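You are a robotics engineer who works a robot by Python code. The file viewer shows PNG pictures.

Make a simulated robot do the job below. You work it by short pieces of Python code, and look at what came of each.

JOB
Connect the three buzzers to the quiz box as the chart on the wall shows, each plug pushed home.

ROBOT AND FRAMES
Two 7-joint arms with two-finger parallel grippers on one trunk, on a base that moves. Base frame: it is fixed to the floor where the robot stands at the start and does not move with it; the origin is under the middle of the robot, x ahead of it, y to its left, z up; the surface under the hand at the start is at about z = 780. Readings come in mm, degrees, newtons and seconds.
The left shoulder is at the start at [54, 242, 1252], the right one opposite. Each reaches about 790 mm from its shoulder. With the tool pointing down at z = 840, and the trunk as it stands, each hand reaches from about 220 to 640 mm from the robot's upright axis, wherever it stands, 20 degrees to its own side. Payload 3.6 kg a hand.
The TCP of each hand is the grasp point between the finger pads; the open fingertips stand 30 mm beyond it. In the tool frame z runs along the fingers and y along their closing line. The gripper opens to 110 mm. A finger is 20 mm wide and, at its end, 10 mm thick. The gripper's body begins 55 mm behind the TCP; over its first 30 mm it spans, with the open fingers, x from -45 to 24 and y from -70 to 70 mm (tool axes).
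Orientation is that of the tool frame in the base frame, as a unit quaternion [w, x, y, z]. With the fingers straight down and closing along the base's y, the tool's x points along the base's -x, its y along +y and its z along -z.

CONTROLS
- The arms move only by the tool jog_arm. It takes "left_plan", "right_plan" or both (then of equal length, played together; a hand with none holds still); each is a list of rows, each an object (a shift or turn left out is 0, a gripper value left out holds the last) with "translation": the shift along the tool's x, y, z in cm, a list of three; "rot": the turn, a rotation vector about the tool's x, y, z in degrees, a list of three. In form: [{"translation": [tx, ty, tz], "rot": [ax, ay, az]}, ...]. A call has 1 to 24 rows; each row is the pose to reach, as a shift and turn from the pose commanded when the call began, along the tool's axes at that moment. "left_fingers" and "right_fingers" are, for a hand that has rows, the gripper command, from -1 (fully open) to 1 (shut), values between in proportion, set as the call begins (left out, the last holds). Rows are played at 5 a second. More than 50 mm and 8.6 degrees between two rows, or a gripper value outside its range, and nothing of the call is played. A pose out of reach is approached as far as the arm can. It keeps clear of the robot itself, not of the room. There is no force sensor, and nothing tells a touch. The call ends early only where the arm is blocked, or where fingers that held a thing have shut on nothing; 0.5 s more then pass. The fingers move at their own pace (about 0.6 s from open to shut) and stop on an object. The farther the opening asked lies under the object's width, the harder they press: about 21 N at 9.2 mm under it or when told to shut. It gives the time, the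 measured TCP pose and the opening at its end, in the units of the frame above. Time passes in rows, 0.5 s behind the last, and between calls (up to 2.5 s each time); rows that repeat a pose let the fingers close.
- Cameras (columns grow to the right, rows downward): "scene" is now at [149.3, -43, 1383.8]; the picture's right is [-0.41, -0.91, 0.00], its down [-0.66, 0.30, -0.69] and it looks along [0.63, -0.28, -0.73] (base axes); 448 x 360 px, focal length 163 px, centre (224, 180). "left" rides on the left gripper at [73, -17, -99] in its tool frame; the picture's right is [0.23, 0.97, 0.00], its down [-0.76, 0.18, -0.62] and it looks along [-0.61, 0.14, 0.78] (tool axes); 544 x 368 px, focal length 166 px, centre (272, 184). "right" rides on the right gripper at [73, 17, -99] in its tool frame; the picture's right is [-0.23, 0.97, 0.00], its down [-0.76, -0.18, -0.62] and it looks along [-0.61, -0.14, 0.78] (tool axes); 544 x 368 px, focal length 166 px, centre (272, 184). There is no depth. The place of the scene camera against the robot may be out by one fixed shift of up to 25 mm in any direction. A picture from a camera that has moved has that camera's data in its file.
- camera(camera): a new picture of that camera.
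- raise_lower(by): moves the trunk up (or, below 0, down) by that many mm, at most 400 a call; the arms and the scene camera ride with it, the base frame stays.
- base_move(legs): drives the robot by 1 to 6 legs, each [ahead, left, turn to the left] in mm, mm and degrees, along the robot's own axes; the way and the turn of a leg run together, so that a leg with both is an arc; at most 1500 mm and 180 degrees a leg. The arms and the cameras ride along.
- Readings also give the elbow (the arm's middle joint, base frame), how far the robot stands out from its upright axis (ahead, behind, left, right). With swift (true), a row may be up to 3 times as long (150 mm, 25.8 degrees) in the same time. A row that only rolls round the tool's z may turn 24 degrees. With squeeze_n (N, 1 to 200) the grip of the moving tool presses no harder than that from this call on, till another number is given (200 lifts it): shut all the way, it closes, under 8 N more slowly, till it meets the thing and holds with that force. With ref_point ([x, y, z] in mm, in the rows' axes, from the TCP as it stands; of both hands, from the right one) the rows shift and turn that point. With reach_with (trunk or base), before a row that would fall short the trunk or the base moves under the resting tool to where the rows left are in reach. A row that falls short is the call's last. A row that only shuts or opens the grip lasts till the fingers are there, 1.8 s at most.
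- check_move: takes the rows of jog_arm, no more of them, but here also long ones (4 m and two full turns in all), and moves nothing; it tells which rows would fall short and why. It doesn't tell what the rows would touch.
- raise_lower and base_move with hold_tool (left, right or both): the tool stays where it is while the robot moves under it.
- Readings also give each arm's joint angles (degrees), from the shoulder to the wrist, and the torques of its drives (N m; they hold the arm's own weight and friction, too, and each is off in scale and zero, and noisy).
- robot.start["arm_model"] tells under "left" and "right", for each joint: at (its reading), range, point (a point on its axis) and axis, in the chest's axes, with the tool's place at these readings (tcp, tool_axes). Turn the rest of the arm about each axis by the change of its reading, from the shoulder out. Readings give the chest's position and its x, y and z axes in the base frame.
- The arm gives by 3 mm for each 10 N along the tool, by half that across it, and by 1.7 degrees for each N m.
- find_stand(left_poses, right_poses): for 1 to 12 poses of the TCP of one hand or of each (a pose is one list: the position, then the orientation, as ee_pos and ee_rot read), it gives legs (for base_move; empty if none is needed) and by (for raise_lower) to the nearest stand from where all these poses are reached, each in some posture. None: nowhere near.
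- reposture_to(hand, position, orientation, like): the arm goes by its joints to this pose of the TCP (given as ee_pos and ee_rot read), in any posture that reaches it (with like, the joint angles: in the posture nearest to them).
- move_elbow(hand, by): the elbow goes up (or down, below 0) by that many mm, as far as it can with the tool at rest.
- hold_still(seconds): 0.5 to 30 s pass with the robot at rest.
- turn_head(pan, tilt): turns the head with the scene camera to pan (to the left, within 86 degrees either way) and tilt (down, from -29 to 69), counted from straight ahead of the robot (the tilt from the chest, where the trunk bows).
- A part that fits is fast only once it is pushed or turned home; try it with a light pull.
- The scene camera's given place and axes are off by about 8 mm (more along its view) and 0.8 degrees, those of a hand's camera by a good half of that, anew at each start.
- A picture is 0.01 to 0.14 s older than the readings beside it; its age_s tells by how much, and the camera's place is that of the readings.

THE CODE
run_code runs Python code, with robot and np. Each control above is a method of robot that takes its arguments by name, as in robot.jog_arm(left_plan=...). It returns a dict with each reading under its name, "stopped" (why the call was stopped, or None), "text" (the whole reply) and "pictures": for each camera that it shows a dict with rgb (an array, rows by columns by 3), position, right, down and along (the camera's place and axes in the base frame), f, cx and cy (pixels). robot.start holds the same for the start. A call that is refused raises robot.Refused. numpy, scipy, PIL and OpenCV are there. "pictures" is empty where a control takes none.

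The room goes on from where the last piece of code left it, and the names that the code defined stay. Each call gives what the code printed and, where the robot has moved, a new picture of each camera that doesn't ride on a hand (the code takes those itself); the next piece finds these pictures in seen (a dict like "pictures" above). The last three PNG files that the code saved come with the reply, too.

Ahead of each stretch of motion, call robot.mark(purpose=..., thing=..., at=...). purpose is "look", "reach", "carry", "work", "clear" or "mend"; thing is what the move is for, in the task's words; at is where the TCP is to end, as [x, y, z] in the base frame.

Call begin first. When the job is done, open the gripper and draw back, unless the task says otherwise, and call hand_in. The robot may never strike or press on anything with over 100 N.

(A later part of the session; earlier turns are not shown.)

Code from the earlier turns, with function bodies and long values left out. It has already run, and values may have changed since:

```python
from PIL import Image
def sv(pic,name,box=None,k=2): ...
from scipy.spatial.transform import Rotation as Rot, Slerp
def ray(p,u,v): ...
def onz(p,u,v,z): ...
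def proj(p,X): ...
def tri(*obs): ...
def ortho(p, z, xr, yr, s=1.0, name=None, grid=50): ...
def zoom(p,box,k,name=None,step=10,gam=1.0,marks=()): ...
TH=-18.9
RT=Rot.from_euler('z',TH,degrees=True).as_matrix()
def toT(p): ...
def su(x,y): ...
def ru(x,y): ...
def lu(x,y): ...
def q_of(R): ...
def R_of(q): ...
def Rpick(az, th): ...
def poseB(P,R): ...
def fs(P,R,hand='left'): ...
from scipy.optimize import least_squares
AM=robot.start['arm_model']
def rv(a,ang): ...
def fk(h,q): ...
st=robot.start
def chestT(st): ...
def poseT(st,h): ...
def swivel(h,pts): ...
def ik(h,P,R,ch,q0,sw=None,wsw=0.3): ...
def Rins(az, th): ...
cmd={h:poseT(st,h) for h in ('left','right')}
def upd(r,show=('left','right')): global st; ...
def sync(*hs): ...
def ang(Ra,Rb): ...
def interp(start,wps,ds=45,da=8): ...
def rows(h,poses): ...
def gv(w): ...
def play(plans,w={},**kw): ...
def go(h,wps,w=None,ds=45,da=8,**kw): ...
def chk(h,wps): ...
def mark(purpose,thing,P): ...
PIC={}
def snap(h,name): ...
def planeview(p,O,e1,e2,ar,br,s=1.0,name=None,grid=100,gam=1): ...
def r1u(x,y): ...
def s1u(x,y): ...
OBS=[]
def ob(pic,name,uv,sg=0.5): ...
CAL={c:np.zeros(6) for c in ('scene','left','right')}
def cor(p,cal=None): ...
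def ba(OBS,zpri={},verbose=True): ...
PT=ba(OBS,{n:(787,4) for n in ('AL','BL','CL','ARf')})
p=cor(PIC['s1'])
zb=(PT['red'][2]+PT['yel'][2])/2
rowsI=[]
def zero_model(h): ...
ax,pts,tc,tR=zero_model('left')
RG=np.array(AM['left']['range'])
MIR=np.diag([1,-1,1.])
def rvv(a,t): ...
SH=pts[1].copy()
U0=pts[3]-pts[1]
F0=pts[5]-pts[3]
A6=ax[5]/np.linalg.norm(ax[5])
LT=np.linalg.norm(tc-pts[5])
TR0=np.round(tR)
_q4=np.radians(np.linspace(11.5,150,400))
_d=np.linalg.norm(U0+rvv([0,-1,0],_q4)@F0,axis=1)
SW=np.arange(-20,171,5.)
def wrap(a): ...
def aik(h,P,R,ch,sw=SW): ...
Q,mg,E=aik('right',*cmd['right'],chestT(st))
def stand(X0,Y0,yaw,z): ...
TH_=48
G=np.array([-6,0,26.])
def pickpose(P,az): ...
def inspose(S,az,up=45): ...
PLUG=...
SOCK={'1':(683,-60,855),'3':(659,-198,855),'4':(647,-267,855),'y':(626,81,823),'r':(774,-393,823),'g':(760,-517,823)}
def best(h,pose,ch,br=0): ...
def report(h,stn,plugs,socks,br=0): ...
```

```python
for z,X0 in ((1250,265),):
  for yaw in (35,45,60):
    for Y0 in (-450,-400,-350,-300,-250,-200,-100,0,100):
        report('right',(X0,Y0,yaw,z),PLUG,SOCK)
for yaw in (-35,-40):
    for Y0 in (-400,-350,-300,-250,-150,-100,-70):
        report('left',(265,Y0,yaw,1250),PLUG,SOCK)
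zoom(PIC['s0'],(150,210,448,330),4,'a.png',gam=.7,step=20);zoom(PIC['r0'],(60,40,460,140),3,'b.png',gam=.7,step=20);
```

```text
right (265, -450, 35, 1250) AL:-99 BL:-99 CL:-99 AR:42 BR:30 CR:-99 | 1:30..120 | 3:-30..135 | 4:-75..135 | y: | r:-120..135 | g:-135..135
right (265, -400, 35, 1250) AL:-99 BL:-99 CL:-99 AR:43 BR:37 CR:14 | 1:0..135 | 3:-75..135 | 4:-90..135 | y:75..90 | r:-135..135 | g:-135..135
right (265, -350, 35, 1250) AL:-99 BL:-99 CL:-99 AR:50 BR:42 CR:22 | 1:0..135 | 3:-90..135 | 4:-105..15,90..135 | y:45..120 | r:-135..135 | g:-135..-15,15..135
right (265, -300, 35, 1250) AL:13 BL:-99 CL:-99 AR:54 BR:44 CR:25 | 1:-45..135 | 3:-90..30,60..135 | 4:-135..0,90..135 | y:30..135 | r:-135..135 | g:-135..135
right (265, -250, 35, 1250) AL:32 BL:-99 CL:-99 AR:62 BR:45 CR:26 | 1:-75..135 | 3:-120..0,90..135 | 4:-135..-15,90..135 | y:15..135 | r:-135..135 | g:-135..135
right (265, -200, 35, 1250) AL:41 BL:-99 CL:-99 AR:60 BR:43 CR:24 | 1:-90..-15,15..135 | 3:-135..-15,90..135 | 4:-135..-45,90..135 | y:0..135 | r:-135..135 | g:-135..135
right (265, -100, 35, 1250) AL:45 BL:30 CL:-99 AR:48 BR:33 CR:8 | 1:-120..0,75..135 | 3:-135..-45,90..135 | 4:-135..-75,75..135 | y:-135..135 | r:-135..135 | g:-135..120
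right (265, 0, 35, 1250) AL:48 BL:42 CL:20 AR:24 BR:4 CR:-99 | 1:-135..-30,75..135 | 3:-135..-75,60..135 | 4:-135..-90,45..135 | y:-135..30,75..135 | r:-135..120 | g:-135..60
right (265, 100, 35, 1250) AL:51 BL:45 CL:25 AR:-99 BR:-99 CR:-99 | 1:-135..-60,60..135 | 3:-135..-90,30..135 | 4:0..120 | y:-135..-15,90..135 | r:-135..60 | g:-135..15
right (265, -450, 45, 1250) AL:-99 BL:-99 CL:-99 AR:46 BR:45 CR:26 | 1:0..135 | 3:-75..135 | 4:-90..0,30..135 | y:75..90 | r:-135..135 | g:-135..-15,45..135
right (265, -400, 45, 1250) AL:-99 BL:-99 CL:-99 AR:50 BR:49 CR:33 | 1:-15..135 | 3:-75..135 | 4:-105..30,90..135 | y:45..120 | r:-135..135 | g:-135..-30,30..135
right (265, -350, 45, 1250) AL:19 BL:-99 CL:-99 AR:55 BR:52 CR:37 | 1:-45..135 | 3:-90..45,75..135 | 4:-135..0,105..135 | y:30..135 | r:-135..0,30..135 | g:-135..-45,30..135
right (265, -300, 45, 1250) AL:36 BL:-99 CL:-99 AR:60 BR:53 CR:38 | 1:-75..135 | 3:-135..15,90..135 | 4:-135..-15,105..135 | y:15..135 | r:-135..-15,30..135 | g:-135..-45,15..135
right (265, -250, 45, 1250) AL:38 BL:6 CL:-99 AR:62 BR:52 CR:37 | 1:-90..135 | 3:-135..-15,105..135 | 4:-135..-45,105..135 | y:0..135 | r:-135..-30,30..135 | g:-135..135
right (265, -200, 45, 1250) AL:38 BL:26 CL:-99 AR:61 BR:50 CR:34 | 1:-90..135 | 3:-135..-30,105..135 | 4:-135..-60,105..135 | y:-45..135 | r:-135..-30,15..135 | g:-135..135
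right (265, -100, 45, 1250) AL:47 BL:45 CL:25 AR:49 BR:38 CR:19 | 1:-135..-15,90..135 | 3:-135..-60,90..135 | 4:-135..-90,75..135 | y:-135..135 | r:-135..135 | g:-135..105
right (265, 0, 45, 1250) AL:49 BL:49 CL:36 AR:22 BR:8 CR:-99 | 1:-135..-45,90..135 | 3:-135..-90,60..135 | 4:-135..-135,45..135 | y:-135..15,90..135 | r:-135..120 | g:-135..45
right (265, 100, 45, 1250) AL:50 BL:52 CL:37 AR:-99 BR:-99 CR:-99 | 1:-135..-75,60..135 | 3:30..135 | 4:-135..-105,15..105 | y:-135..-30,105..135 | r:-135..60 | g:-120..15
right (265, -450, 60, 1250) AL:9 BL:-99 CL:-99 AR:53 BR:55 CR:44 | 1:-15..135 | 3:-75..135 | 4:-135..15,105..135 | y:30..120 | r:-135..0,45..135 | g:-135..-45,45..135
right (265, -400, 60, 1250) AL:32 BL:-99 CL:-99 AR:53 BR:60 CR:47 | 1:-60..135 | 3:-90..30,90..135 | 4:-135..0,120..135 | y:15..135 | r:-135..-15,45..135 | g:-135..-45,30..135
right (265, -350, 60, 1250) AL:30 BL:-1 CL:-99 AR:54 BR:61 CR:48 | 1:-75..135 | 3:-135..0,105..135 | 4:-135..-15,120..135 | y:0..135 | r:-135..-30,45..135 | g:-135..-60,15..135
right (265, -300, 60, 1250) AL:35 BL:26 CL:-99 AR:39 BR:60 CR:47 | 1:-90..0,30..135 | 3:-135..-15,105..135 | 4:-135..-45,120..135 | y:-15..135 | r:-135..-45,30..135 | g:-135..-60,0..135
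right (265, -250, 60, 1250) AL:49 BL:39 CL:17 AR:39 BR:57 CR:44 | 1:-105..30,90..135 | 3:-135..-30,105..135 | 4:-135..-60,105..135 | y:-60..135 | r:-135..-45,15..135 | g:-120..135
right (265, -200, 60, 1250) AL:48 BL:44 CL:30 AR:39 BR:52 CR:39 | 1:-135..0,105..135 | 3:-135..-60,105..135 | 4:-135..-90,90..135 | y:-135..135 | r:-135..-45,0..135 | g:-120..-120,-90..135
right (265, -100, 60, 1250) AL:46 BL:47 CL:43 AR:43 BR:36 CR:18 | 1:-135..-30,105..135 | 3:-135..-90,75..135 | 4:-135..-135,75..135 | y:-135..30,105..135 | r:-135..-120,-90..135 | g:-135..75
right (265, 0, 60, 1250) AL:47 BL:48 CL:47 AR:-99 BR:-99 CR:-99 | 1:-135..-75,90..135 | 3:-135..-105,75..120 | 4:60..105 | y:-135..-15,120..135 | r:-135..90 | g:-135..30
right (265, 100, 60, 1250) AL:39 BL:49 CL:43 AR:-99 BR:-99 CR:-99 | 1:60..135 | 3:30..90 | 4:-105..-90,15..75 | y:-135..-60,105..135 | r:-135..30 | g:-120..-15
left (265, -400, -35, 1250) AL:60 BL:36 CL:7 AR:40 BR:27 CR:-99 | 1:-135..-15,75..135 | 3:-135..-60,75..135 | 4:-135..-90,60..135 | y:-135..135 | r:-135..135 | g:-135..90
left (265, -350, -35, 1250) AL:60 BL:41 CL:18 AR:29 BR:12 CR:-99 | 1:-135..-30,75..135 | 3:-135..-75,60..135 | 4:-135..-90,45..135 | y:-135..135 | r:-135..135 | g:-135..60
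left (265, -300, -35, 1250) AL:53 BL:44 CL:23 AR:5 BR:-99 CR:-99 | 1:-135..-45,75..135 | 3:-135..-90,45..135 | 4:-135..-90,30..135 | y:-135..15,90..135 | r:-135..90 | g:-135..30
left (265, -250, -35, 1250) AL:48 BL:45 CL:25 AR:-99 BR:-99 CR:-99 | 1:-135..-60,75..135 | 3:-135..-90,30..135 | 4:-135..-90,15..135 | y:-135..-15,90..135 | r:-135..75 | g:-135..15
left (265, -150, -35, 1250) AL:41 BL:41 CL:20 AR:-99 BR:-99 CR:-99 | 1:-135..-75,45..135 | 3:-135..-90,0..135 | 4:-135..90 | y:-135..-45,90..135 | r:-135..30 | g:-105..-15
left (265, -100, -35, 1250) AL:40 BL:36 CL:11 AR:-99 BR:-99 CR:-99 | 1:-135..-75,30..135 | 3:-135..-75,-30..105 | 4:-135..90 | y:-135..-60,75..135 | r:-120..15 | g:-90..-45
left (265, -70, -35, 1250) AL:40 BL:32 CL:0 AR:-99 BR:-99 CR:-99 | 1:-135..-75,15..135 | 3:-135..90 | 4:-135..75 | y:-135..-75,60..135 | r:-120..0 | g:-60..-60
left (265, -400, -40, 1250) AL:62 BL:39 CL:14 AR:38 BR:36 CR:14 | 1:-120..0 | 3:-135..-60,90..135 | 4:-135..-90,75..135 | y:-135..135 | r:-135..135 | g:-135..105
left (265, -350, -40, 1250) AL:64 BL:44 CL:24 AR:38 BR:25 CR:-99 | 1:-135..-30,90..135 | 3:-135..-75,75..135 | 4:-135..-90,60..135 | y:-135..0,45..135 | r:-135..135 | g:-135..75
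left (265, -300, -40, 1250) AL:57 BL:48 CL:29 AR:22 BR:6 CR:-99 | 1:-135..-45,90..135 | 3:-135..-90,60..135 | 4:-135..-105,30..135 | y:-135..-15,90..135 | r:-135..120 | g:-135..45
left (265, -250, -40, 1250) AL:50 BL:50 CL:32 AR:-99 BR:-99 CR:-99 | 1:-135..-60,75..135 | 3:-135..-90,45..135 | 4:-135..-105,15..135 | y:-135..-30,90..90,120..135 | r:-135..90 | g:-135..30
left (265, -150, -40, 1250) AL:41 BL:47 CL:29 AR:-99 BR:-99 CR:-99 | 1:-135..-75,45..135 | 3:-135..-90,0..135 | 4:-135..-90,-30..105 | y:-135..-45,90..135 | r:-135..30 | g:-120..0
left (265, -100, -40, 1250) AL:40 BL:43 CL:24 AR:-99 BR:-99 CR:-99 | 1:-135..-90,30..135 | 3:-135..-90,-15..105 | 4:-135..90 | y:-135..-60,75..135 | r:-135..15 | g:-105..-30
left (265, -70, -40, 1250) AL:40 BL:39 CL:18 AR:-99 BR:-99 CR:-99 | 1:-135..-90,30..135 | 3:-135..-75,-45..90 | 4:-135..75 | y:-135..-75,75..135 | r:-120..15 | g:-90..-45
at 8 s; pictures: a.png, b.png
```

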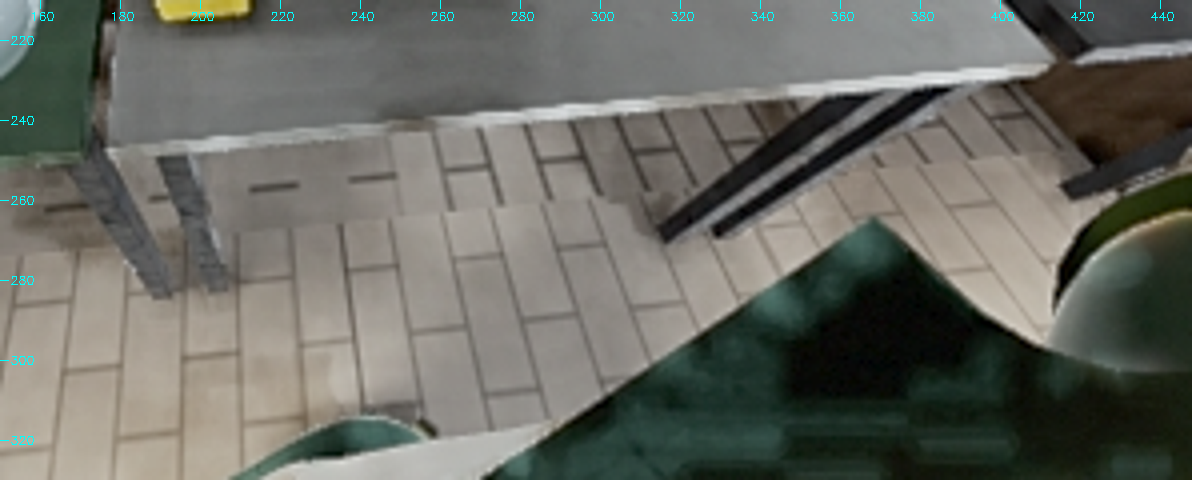

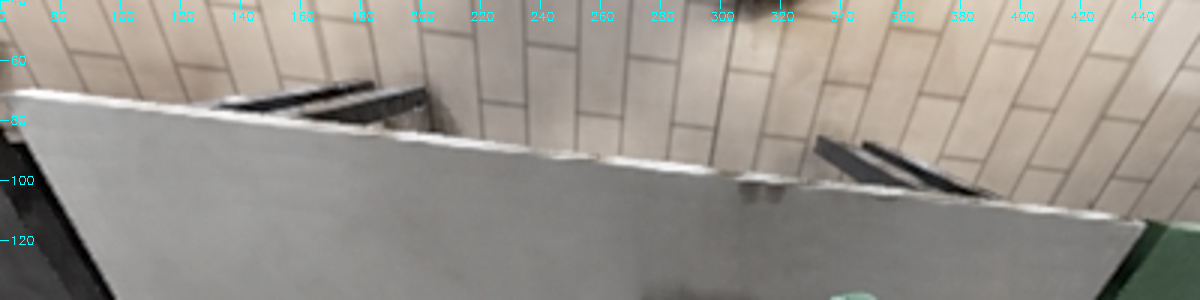

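```python
p=cor(PIC['s0']);print('legs',[onz(p,u,v,0) for u,v in [(204,283),(316,270),(329,269)]])
def baseT(st):
    x,y,hd=st['robot x, y, heading'];return (RT.T@[x,y,0])[:2],hd-TH
d=rv([0,0,1],38)@np.array([262,-340,0])
mark('reach','left plugs of the leads',(841,-412,1150))
r=robot.base_move(legs=[[0,0,-56.9],[float(d[0]),float(d[1]),0]])
st=r;sync();upd(r);print(baseT(r))
mark('look','quiz box and leads',cmd['left'][0])
r=robot.turn_head(pan=55,tilt=50);upd(r,())
sv(snap('left','l2'),'a.png');sv(snap('right','r2'),'b.png');sv(snap('scene','s2'),'c.png',k=3)
```

```text
legs [array([429.6, 142.4,   0. ]), array([ 436.8, -709.1,    0. ]), array([ 434.3, -811.2,    0. ])]
t 16.7 stopped: None chest [ 288.1 -374.3 1255.5] bow 5.4
  left [ 840.9 -436.9 1149.5] err [0. 0. 0.] [0.0, 0.0, 0.0] w 60.1 q [  90.9   49.1  -67.3   91.9  142.2 -140.9    6.6] elb [ 767.8 -173.2 1247.6]
  right [ 460.7 -901.  1148.4] err [0. 0. 0.] [0.0, 0.0, 0.0] w 110.1 q [ 103.1   51.3  -85.2   92.4  139.2 -125.1   -4.3] elb [ 175.8 -881.5 1283.2]
(array([ 259.3, -354.4]), -38.9)
t 18.6 stopped: None chest [ 287.9 -373.9 1255.5] bow 5.4
at 19 s; pictures: scene, a.png, b.png, c.png
```

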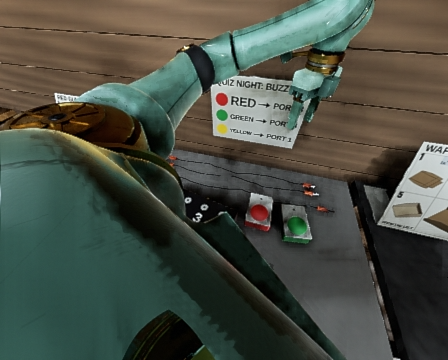

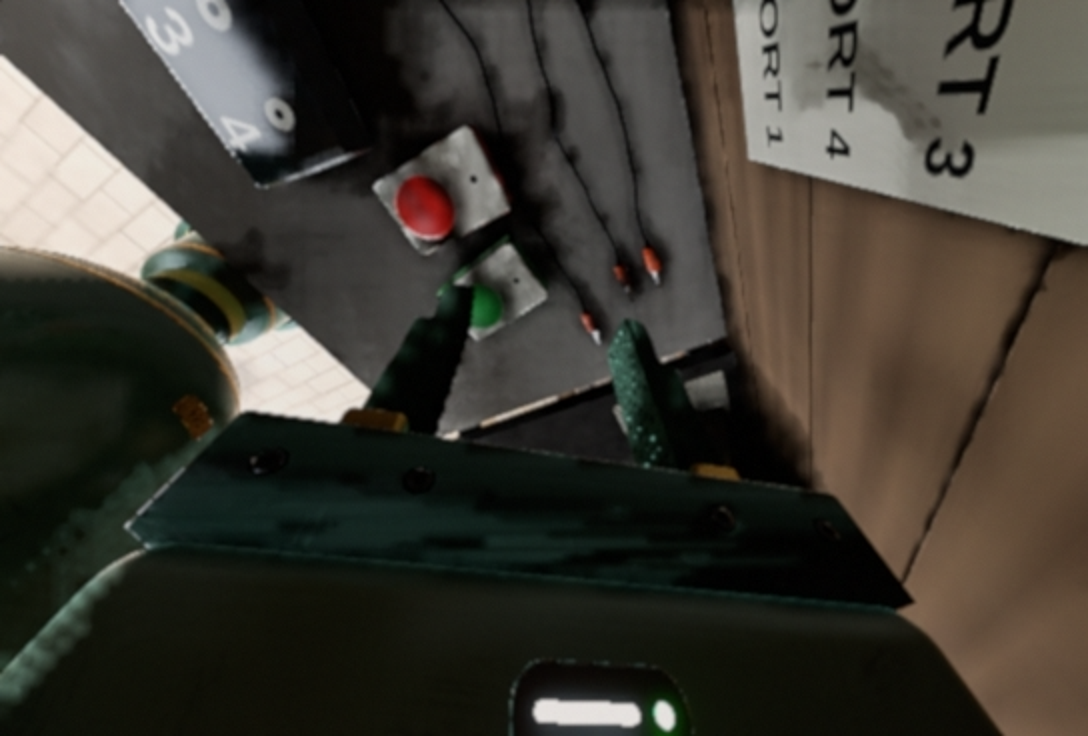

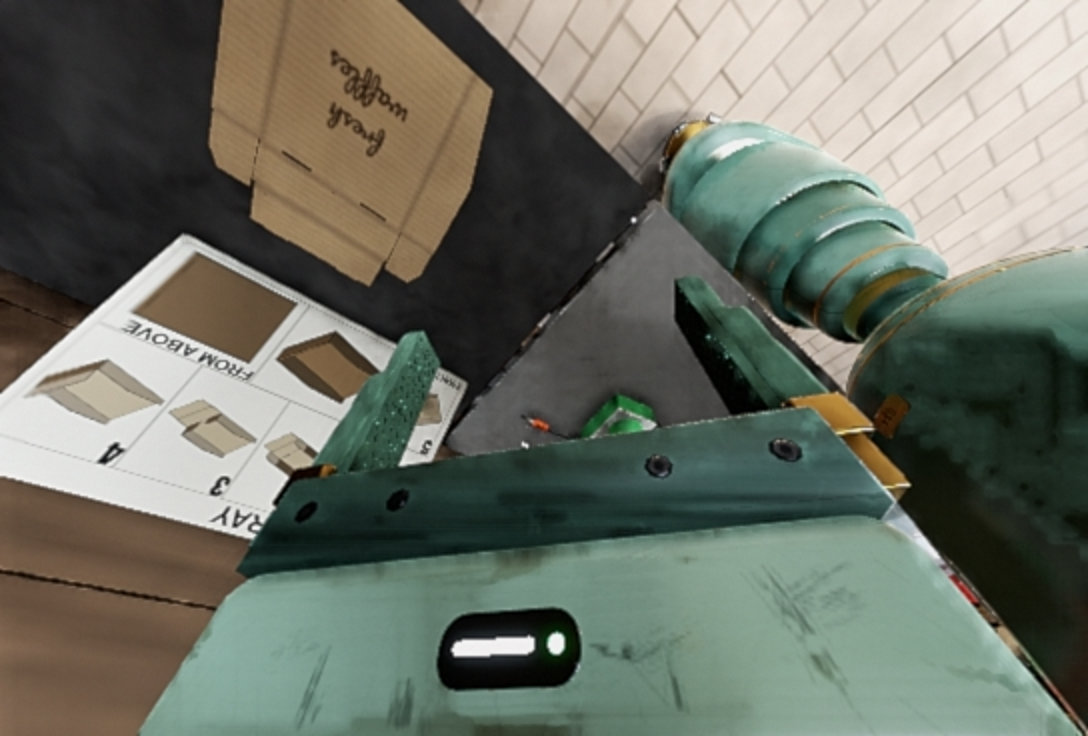

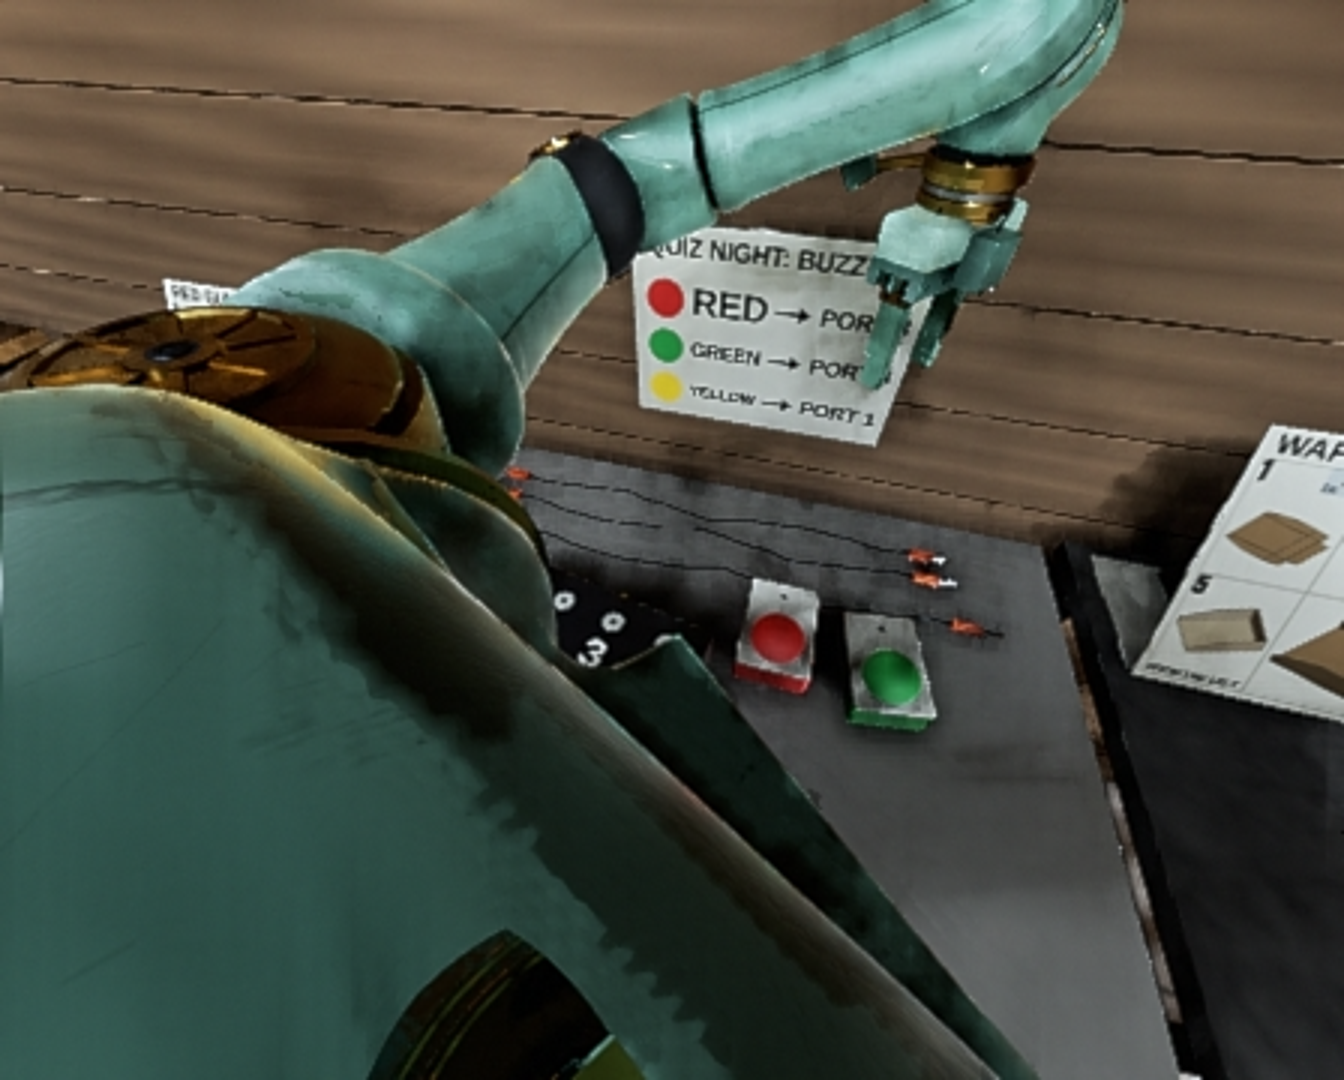

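```python
mark('reach','left plug of the front lead',pickpose(*PLUG['AL'])[0])
go('left',[((825,-230,1000),Rpick(75,20))],w=36)
sv(snap('left','l3'),'a.png');snap('scene','s3')
go('left',[((818,-70,890),Rpick(90,42))])
sv(snap('left','l4'),'b.png')
```

```text
t 20.3 stopped: None chest [ 287.9 -374.1 1255.5] bow 5.4
  left [ 823.  -231.6  998.1] err [-2.  -1.6 -1.9] [0.01, 0.05, 0.01] w 35.9 q [  68.8   77.7  -74.4  115.6  115.1 -125.4   15.7] elb [ 714.8  -21.2 1215.6]
t 21.8 stopped: None chest [ 288.1 -373.8 1254.4] bow 5.4
  left [815.3 -71.8 890.9] err [-2.7 -1.8  0.9] [-0.23, 0.19, 0.16] w 35.9 q [  52.3   81.6  -84.6  102.5   96.1 -115.6   18. ] elb [ 693.     3.  1205.6]
at 22 s; pictures: scene, a.png, b.png
```

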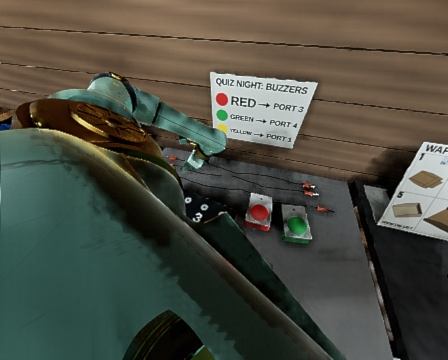

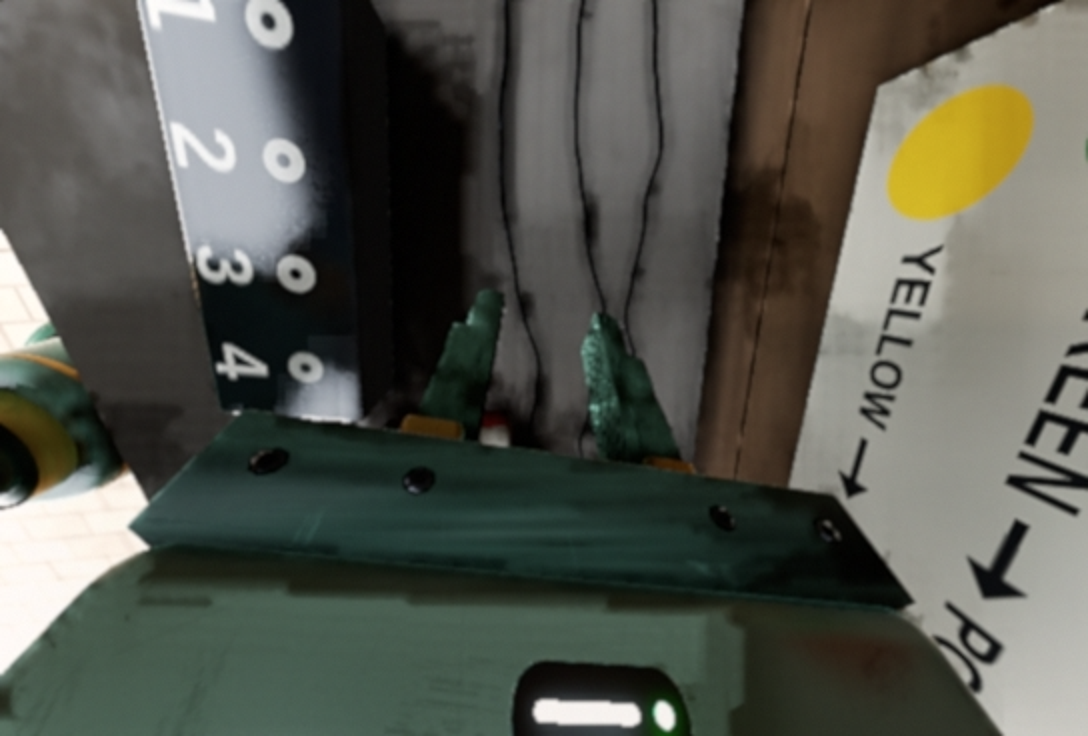

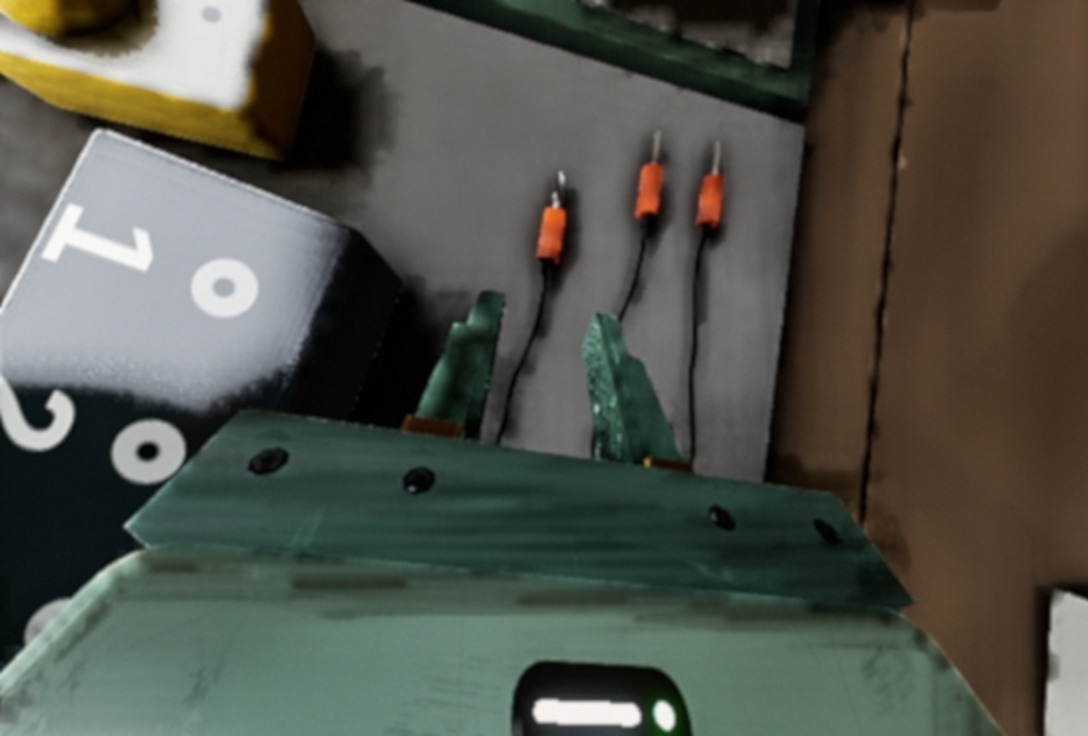

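```python
from scipy import ndimage as ndi
def samp(img,uv): return ndi.map_coordinates(img,[uv[...,1]-.5,uv[...,0]-.5],order=3,mode='nearest')
def ringfit(p,uv,z,r0=12,sign=1,dr=4,arc=None):
    g=p['rgb'].astype(float).mean(2);c=onz(p,*uv,z)
    a=np.linspace(0,2*np.pi,60,endpoint=False) if arc is None else np.radians(np.linspace(*arc,50))
    D=np.stack([np.cos(a),np.sin(a),0*a],1)
    for it in range(4):
        rr=np.linspace(max(r0-dr,0),r0+dr,81);pr=samp(g,proj(p,c+D[:,None]*rr[None,:,None]))
        gr=-sign*np.gradient(pr,axis=1);mx=gr.max(1,keepdims=True);w=np.clip(gr-.5*mx,0,None);re=(w*rr).sum(1)/(w.sum(1)+1e-9)
        s=least_squares(lambda x:D[:,:2]@x[:2]+x[2]-re,[0,0,r0],loss='cauchy',f_scale=.3)
        c=c+[s.x[0],s.x[1],0];r0=s.x[2]
    return proj(p,c),r0,np.median(abs(s.fun))
def setob(pic,name,uv,sg):
    OBS[:]=[o for o in OBS if (o[0],o[1])!=(pic,name)];ob(pic,name,uv,sg)
for pic,n,uv in [('l3','p2',(141.5,80)),('l3','p3',(148,137)),('l3','p4',(152.7,183.5)),('l3','p1',(134.3,11)),('l4','p1',(112,143.7)),('l4','p2',(74,225.7)),('l2','p4',(140,57.3))]+[(o[0],o[1],o[2]) for o in OBS if o[0] in('r0','r1') and o[1][0]=='p']:
    u,r,e=ringfit(cor(PIC[pic]),uv,855);print(pic,n,np.round(u,2).tolist(),round(r,2),round(e,2));setob(pic,n,u,.2)
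def blob(p,uv,rad=25):
    a=p['rgb'].astype(float);s=a[...,0]-a[...,2]
    u,v=int(uv[0]),int(uv[1]);m=s>0.45*s[v-1:v+2,u-1:u+2].mean();lb,_=ndi.label(m);yy,xx=np.nonzero(lb==lb[v,u])
    return np.stack([xx+.5,yy+.5],1)
for n,uv in [('AL',(276,117)),('BL',(324.5,95)),('CL',(355,100))]:
    b=blob(PIC['l4'],uv);setob('l4',n,b.mean(0),.4)
setob('l4','yel',(105.7,7.2),.4)
zoom(PIC['l4'],(255,55,375,150),10,'a.png');zoom(PIC['l2'],(200,60,350,185),8,'b.png',gam=.7);zoom(PIC['s2'],(235,175,345,250),10,'c.png')
PT=ba(OBS,{n:(787,4) for n in ('AL','BL','CL','ARf')})
for n in ('l0','l1','l2','l3','l4','r0','r1','r2'):
    p=PIC[n];P,R=p['poses'][p['cam']];print(n,R.T@(p['position']-P),np.round(R.T@p['along'],4).tolist(),p['f'])
```

```text
l3 p2 [142.15, 80.48] 12.51 0.08
l3 p3 [148.2, 137.14] 12.89 0.16
l3 p4 [152.92, 183.9] 12.59 0.11
l3 p1 [134.64, 10.89] 12.61 0.1
l4 p1 [112.52, 143.94] 12.61 0.04
l4 p2 [74.52, 225.72] 12.83 0.05
l2 p4 [139.96, 57.35] 12.34 0.22
r0 p1 [329.68, 206.81] 12.81 0.26
r1 p1 [222.17, 121.54] 12.62 0.17
r0 p2 [309.89, 202.57] 13.24 0.2
r1 p2 [225.26, 88.68] 12.58 0.1
r0 p3 [289.28, 198.26] 12.86 0.22
r1 p3 [229.01, 46.67] 12.48 0.08
r0 p4 [267.71, 193.74] 12.94 0.29
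scene [-9.82, 15.95, -10.42, 0.24, -0.16, 0.28] [5.04, 5.86, 4.92, 0.42, 0.36, 0.27]
left [2.6, -0.38, 6.42, 0.03, -0.36, 0.45] [1.48, 1.05, 1.02, 0.11, 0.12, 0.14]
right [-0.99, -1.1, -4.45, 0.23, -0.25, 0.02] [1.47, 1.89, 1.41, 0.21, 0.16, 0.17]
AL [822.6  27.3 788.4] [1.6 1.3 1.7] [('s1', -0.0, -1.1), ('l0', 0.4, 0.6), ('r1', -0.0, 0.3), ('l4', -0.2, 0.1)]
ARf [ 814.6 -665.7  787. ] [6.2 5.1 3.9] [('s1', -0.0, -0.2), ('r0', 0.0, -0.2)]
BL [887.   74.9 787.3] [1.9 1.6 1.7] [('s1', 0.2, -0.2), ('l0', 0.2, -0.2), ('r1', -0.5, -0.5), ('l4', -0.1, -0.1)]
CL [935.   79.8 788.1] [2.1 1.8 1.7] [('s1', -0.0, -0.1), ('l0', 0.2, -0.3), ('r1', -0.3, -0.5), ('l4', -0.0, -0.1)]
p1 [686.1 -59.6 853.4] [1.  0.7 1.2] [('s1', -0.1, 0.0), ('l3', 0.2, 0.0), ('l4', -0.1, -0.0), ('r0', 0.0, -0.0), ('r1', 0.0, 0.1)]
p2 [ 673.6 -129.5  853.9] [1.  0.8 1.2] [('s1', -0.0, 0.1), ('l3', 0.1, 0.1), ('l4', -0.1, -0.1), ('r0', 0.0, 0.1), ('r1', -0.1, -0.0)]
p3 [ 661.1 -198.9  854.1] [0.9 0.9 1.2] [('s1', -0.1, 0.0), ('l3', 0.0, 0.0), ('r0', 0.1, 0.0), ('r1', 0.0, 0.0)]
p4 [ 648.  -268.6  853.6] [0.8 1.  1.1] [('s1', 0.1, 0.1), ('l3', 0.2, 0.3), ('l2', -0.3, -0.2), ('r0', 0.0, -0.3)]
red [ 775.2 -395.9  822.7] [8.4 3.  7.4] [('s1', 0.0, 0.1), ('r0', -0.0, 0.0)]
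yel [628.   82.3 822.7] [1.  0.8 1.1] [('s1', -0.0, 0.4), ('r1', -0.1, 0.4), ('l0', -0.3, -0.8), ('l4', 0.2, -0.0)]
l0 [ 71.7 -15.9 -99.7] [-0.6076, 0.1429, 0.7813] 166.4
l1 [ 74.  -15.9 -97.9] [-0.608, 0.143, 0.7809] 166.4
l2 [ 74.3 -19.2 -99.2] [-0.6086, 0.1411, 0.7808] 166.4
l3 [ 74.5 -18.  -99.5] [-0.606, 0.1432, 0.7825] 166.4
l4 [ 75.2 -15.7 -98.3] [-0.6073, 0.1427, 0.7815] 166.4
r0 [  73.3   16.7 -101.2] [-0.6067, -0.1416, 0.7822] 166.4
r1 [ 71.3  15.8 -99.4] [-0.6069, -0.1405, 0.7822] 166.4
r2 [  72.7   18.4 -100.6] [-0.607, -0.1402, 0.7821] 166.4
at 22 s; pictures: a.png, b.png, c.png
```

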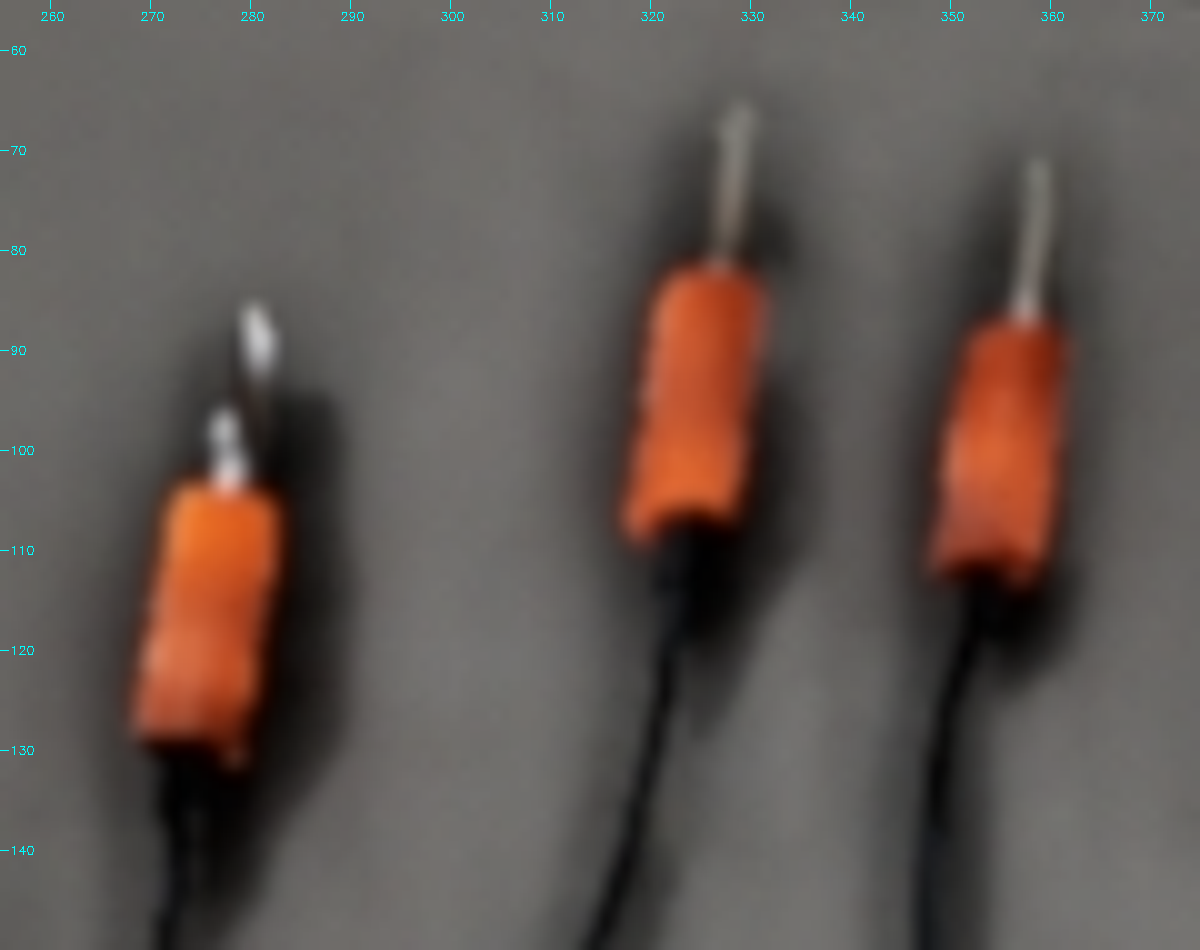

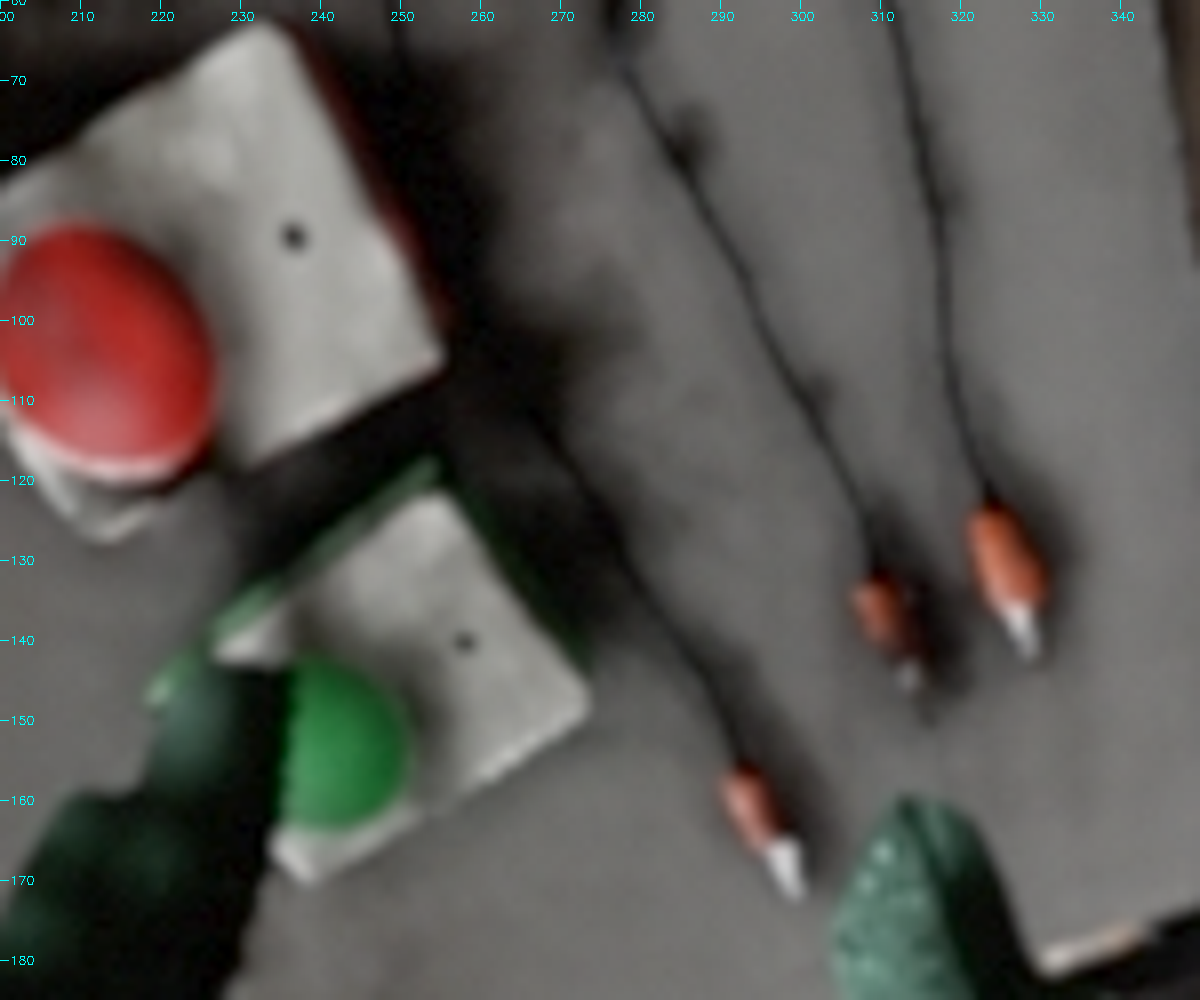

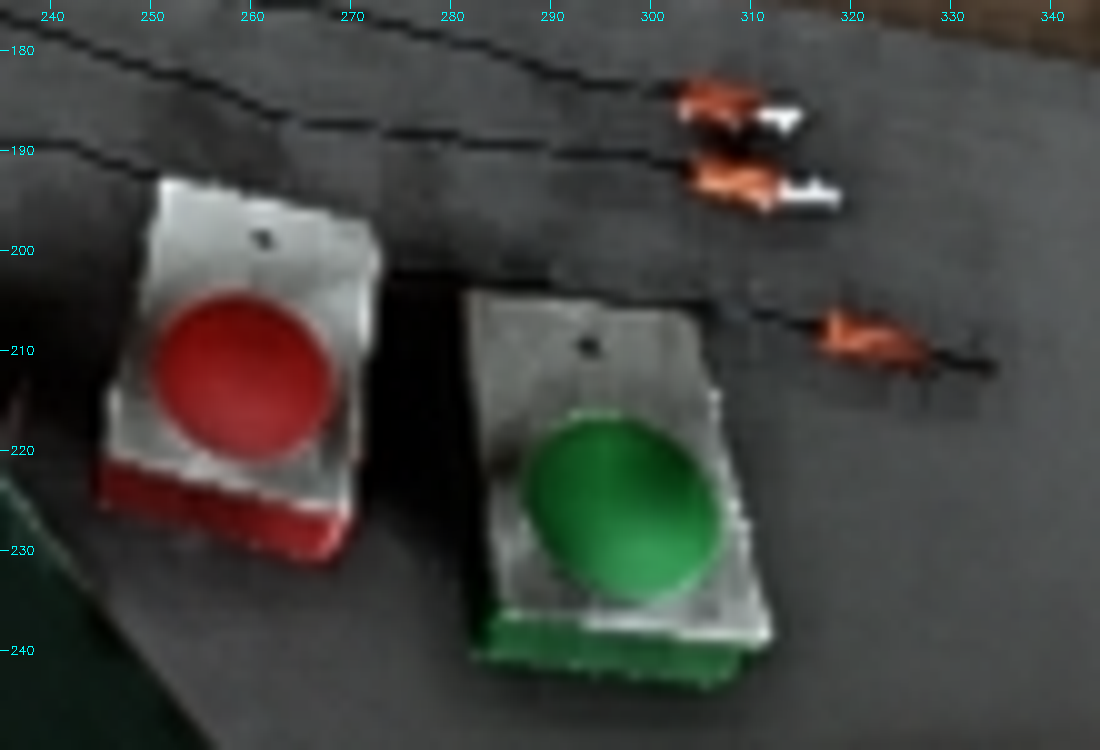

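```python
NOM={}
for h,sg in (('left',-1),('right',1)):
    ps=[PIC[n] for n in PIC if PIC[n]['cam']==h]
    A=Rot.from_matrix([p['poses'][h][1].T@np.stack([p['right'],p['down'],p['along']],1) for p in ps]).mean().as_matrix()
    NOM[h]=(np.array([73.2,17*sg,-99.2]),A);print(np.round(A,4).tolist())
def toolcam(h,rgb=None,cal=None):
    o,A=NOM[h];return cor(dict(position=o,right=A[:,0],down=A[:,1],along=A[:,2],f=166.4,cx=272.,cy=184.,cam=h,rgb=rgb),cal)
for h,ns,fn in (('left',('l0','l1','l4'),'a.png'),('right',('r0','r1','r2'),'b.png')):
  tiles=[]
  for n in ns:
    p=toolcam(h,PIC[n]['rgb']);w=PIC[n]['w'][h];row=[]
    for sg in (-1,1):
        pts=[(x,sg*(w/2+t),30) for x in (-10,10) for t in (0,10)];uv=proj(p,pts);c=uv.mean(0).astype(int)
        row.append(zoom(p,(c[0]-20,c[1]-22,c[0]+20,c[1]+28),11,marks=uv,gam=.7));print(n,sg,(c[0]-20,c[1]-22))
    tiles.append(np.vstack(row))
  Image.fromarray(np.hstack(tiles)).save(fn)
```

```text
[[0.2273, -0.7611, -0.6075], [0.9738, 0.1771, 0.1426], [-0.0009, -0.624, 0.7814]]
[[-0.2264, -0.7619, -0.6069], [0.974, -0.1773, -0.1408], [-0.0004, -0.623, 0.7822]]
l0 -1 (np.int64(176), np.int64(122))
l0 1 (np.int64(314), np.int64(149))
l1 -1 (np.int64(207), np.int64(128))
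l1 1 (np.int64(288), np.int64(143))
l4 -1 (np.int64(222), np.int64(131))
l4 1 (np.int64(275), np.int64(141))
r0 -1 (np.int64(193), np.int64(152))
r0 1 (np.int64(321), np.int64(126))
r1 -1 (np.int64(193), np.int64(152))
r1 1 (np.int64(321), np.int64(126))
r2 -1 (np.int64(193), np.int64(152))
r2 1 (np.int64(321), np.int64(126))
at 22 s; pictures: a.png, b.png
```

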